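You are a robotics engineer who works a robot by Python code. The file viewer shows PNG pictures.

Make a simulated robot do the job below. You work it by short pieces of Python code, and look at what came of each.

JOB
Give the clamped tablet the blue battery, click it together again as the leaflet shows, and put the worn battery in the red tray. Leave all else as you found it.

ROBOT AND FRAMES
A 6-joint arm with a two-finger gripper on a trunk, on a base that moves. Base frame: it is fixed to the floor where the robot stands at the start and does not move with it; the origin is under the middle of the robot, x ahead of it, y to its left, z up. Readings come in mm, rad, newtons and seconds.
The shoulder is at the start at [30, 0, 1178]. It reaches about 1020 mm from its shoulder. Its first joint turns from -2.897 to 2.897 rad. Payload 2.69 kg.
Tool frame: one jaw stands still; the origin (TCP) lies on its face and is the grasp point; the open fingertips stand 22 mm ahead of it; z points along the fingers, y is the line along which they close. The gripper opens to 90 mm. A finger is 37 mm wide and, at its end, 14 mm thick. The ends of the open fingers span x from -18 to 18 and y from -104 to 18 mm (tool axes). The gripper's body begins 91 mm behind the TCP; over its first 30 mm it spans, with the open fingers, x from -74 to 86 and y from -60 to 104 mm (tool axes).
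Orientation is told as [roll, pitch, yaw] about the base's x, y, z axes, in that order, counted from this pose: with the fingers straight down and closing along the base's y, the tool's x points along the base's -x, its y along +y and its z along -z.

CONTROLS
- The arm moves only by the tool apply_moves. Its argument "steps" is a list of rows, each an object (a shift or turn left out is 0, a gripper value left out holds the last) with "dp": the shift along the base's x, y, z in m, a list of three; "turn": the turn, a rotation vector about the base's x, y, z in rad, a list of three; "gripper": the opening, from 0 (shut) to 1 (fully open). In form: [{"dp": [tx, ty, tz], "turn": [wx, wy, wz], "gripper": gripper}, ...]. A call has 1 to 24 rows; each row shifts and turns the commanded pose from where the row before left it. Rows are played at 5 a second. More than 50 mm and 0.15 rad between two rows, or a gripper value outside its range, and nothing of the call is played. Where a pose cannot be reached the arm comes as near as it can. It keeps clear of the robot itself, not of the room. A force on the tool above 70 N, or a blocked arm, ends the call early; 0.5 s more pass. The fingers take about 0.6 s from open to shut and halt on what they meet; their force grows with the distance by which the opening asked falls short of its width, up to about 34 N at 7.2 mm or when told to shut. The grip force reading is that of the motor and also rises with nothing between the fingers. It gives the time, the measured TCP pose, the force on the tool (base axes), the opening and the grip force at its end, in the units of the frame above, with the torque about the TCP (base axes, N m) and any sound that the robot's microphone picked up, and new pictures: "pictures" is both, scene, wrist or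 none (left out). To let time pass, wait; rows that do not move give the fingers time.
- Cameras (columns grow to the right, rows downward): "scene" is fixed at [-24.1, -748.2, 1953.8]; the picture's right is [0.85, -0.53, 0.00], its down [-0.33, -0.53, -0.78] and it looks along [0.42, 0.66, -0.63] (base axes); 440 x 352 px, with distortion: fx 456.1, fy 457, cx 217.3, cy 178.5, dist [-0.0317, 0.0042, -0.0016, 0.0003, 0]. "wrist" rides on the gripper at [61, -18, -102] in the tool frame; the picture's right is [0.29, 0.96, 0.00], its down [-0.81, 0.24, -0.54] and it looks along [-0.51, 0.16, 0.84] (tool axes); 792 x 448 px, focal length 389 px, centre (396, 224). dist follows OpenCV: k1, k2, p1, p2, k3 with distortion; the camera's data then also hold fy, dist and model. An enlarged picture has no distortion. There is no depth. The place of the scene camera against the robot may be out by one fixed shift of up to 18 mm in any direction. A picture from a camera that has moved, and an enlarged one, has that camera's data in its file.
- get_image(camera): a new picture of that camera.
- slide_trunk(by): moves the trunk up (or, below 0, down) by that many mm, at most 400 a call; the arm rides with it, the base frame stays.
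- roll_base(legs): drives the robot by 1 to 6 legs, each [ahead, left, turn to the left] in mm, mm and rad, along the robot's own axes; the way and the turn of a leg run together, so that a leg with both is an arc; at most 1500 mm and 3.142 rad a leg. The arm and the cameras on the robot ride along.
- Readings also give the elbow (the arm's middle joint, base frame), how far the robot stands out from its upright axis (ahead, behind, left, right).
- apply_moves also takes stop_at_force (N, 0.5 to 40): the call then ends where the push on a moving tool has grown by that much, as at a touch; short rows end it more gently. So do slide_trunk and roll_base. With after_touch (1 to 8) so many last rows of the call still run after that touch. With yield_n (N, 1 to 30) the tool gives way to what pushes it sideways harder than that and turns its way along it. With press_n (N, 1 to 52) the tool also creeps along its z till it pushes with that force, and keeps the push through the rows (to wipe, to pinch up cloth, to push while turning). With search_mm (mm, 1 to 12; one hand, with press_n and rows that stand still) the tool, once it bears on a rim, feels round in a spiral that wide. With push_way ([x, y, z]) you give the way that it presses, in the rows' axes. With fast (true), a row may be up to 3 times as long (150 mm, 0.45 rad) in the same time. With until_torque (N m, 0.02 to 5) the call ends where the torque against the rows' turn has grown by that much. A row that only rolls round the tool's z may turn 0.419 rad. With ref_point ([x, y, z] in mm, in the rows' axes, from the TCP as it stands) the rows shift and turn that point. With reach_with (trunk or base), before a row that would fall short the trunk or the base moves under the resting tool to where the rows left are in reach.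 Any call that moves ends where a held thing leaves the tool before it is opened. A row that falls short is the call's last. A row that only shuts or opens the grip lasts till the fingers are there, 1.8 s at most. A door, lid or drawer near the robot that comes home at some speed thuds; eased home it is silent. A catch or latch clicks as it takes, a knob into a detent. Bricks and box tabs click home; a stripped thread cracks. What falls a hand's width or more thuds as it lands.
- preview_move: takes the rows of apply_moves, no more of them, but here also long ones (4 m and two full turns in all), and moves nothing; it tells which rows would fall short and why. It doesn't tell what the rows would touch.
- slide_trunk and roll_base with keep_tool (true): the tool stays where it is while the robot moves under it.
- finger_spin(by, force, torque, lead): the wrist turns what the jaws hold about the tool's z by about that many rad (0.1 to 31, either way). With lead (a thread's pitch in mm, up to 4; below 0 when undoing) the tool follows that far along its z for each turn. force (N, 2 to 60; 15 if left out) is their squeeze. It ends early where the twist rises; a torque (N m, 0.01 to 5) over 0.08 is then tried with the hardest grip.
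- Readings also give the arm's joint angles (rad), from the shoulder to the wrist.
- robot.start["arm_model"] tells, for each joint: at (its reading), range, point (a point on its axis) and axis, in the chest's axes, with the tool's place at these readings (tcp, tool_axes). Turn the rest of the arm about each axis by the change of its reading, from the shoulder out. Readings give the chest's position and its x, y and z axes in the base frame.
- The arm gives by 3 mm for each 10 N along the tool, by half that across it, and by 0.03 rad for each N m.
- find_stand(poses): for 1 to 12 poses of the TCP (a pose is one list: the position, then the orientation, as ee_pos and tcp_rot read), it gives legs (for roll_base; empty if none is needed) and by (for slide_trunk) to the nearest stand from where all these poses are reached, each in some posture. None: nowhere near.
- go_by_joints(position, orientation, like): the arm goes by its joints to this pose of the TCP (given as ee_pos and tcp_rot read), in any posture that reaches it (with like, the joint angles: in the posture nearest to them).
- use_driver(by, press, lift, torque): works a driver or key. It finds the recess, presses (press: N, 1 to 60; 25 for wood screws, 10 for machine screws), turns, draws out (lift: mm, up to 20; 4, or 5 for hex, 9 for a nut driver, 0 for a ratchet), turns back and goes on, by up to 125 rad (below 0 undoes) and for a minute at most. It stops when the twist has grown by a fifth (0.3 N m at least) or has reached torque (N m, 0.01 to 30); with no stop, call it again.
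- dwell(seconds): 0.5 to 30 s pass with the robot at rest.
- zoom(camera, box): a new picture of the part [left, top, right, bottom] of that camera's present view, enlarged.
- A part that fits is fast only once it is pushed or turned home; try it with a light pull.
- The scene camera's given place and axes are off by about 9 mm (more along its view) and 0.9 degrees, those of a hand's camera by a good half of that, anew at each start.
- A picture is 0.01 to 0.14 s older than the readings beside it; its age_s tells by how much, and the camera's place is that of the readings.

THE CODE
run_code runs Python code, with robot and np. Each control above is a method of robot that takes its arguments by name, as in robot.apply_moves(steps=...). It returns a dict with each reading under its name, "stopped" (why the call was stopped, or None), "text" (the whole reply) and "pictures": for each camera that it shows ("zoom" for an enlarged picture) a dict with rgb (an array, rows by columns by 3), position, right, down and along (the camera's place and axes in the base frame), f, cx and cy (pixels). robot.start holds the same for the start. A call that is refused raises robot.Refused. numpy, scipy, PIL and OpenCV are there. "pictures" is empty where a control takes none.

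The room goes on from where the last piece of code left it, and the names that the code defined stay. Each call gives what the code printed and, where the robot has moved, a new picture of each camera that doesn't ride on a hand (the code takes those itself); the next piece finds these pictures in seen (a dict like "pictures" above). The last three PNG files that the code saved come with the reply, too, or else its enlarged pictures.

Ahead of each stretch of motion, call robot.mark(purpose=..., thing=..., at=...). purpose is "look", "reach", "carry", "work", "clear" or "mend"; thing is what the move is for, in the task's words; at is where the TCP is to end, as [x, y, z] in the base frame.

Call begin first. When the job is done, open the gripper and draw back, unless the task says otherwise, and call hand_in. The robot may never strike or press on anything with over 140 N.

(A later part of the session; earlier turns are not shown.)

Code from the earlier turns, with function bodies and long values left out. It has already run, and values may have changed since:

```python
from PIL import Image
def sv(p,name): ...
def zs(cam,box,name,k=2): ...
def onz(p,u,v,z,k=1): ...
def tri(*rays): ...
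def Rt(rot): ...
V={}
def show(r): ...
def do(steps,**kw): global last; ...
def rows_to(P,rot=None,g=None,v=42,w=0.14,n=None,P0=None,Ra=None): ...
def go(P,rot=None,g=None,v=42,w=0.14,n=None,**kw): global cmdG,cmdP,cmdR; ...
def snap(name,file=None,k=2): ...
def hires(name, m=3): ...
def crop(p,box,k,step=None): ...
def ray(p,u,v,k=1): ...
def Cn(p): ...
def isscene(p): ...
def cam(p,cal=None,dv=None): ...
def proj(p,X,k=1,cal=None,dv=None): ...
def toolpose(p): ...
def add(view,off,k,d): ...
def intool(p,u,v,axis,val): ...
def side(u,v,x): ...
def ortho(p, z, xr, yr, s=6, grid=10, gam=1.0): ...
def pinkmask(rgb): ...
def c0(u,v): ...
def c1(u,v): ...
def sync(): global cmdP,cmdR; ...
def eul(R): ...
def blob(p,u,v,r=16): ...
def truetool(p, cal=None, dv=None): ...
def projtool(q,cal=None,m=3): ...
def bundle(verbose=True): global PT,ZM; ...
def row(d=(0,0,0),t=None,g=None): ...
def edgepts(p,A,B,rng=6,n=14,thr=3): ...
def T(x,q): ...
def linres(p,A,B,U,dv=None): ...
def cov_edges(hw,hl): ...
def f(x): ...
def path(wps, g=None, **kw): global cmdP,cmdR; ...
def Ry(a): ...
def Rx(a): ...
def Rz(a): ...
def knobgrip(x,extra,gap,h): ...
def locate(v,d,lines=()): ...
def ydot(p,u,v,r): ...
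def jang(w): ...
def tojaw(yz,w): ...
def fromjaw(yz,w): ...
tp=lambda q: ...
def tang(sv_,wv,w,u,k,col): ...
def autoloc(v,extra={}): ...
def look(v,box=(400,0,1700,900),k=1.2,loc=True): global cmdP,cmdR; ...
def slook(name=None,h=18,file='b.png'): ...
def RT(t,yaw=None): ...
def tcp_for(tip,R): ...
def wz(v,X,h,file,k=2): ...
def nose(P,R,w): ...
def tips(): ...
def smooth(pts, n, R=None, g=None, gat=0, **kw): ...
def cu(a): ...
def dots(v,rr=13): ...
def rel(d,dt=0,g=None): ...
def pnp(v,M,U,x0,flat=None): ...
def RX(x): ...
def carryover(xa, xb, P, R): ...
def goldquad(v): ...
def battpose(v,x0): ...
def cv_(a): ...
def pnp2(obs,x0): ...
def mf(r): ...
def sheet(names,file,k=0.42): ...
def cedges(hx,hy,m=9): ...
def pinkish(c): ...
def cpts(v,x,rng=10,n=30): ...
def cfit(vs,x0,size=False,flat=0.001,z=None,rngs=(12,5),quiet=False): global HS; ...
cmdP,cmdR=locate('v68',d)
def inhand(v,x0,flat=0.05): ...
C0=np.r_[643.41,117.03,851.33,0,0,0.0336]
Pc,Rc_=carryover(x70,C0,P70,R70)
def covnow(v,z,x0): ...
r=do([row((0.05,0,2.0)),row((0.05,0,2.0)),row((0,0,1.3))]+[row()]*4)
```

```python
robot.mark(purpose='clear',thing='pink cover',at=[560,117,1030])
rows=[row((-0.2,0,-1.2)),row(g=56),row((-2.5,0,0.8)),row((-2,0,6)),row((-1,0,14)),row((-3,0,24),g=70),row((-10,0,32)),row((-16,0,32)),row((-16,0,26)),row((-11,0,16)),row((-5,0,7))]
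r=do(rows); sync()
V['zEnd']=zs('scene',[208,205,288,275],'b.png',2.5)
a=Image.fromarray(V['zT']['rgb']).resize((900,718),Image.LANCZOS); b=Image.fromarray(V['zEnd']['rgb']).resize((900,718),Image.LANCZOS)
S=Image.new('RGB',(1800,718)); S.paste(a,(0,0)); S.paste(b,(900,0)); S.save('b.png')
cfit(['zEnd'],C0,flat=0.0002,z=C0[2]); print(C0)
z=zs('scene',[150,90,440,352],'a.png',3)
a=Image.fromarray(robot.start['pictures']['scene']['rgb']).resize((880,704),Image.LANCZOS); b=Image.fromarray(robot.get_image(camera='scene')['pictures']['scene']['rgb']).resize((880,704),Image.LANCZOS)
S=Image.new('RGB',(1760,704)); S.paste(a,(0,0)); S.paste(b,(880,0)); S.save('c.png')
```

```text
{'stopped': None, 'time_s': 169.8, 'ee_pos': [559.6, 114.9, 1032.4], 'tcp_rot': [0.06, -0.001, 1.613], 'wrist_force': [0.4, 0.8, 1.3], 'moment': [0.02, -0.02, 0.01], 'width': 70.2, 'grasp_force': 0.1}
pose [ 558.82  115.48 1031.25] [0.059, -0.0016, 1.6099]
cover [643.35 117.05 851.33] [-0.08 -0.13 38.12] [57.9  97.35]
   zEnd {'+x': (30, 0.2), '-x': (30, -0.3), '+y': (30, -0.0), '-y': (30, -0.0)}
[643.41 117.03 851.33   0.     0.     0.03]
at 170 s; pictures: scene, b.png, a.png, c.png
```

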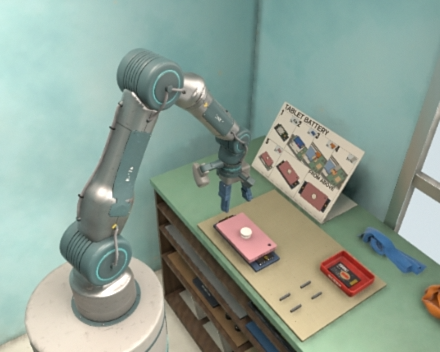

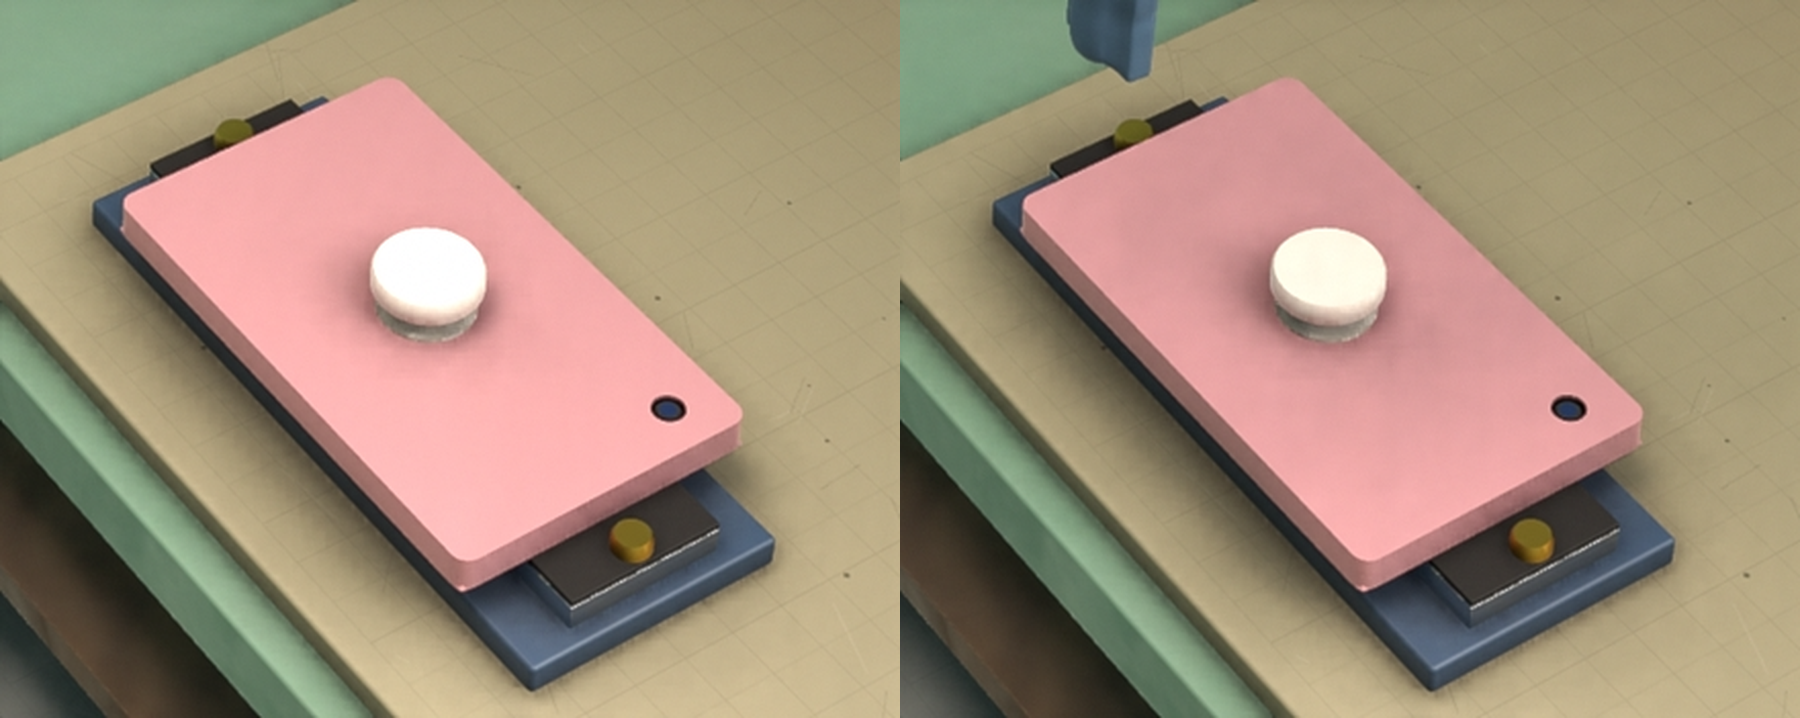

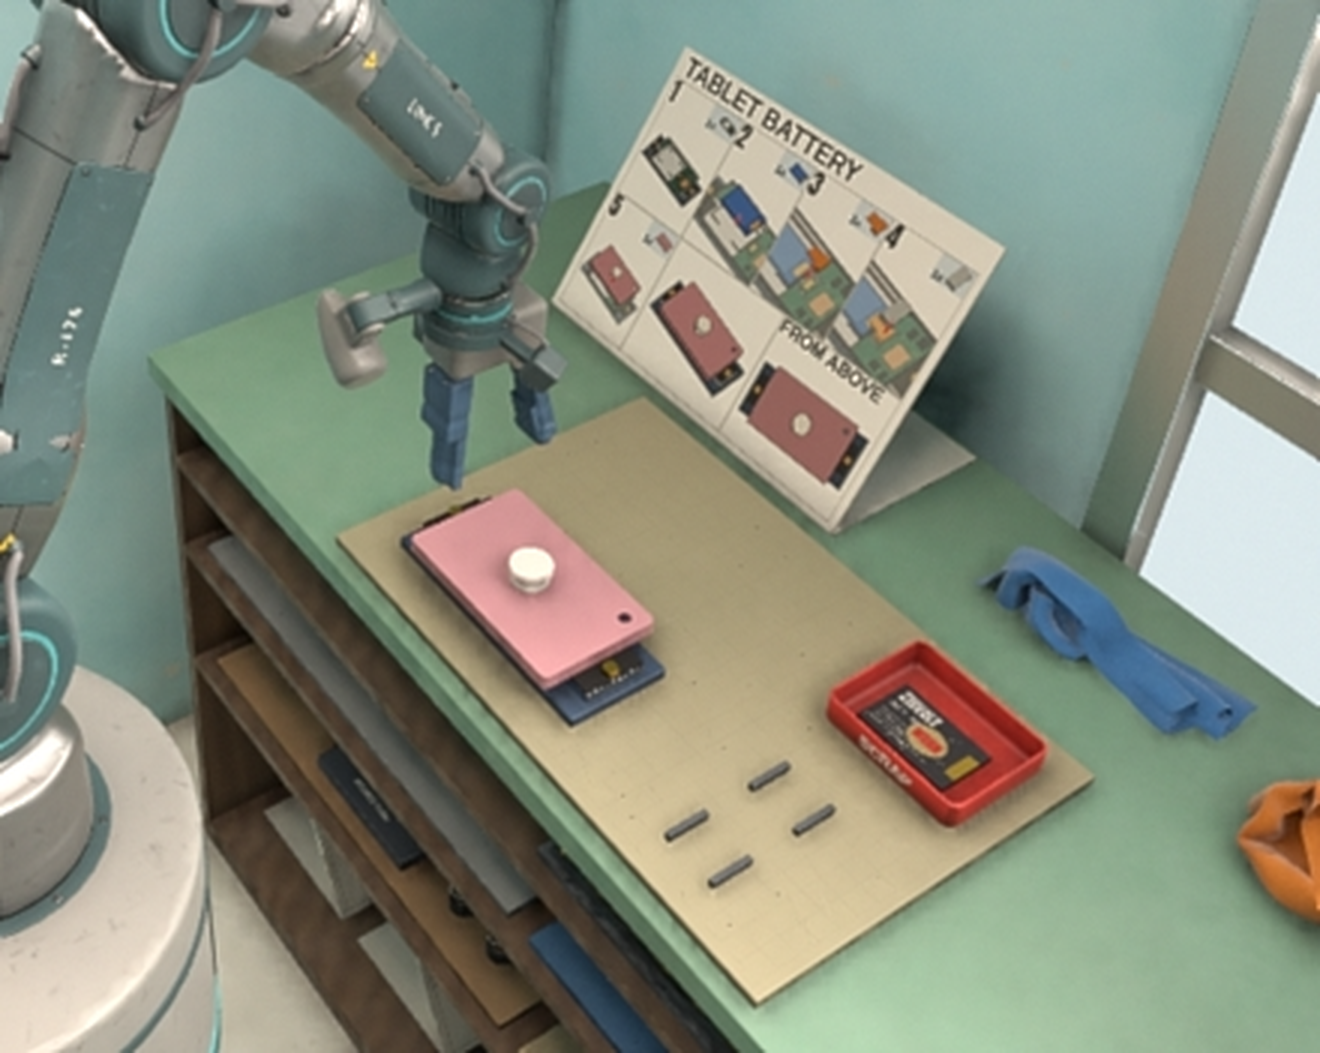

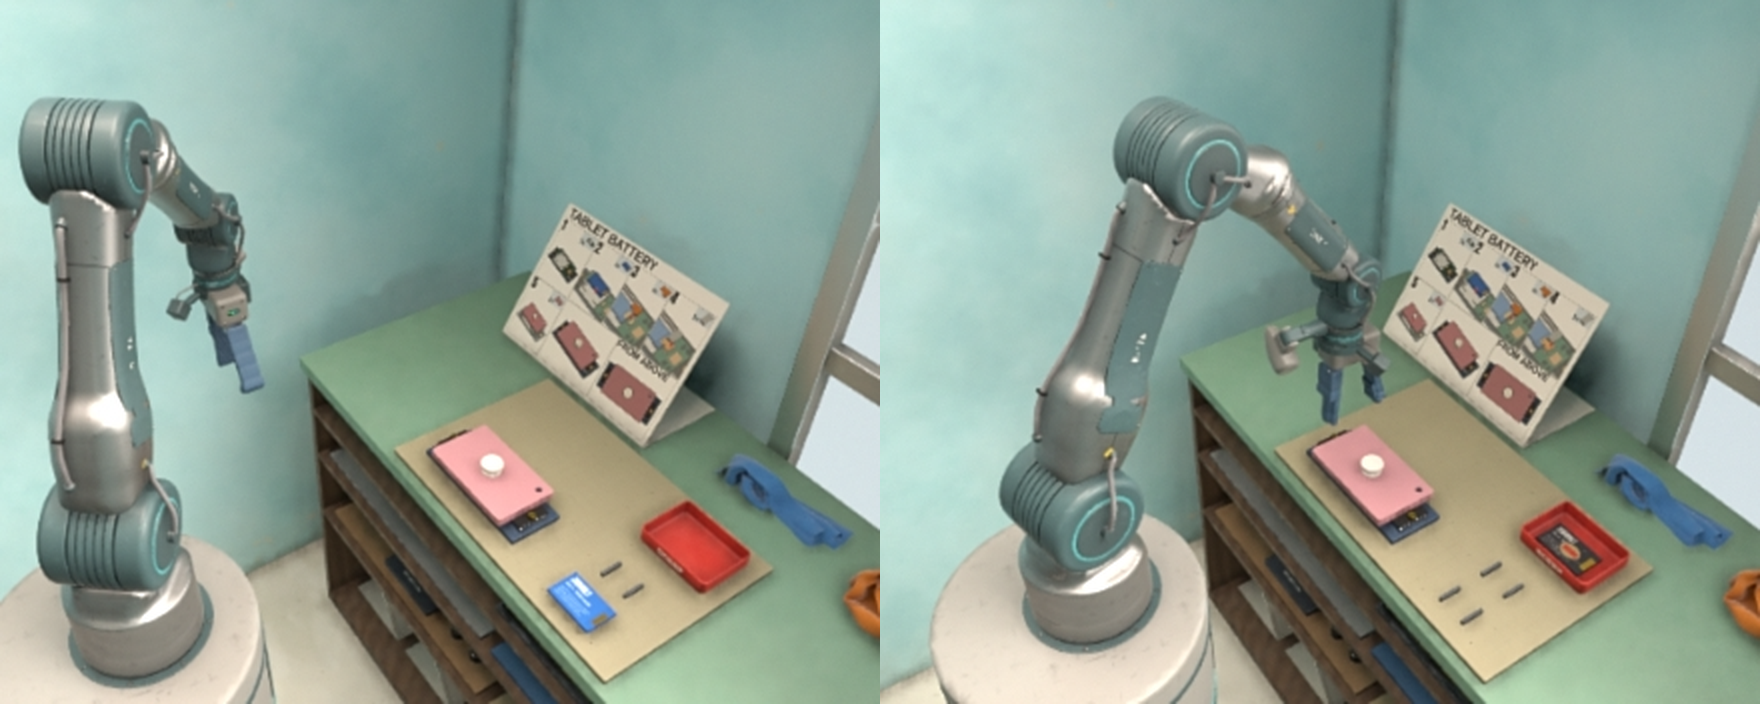

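Request:
hand_in()

```text
Handed in.
```

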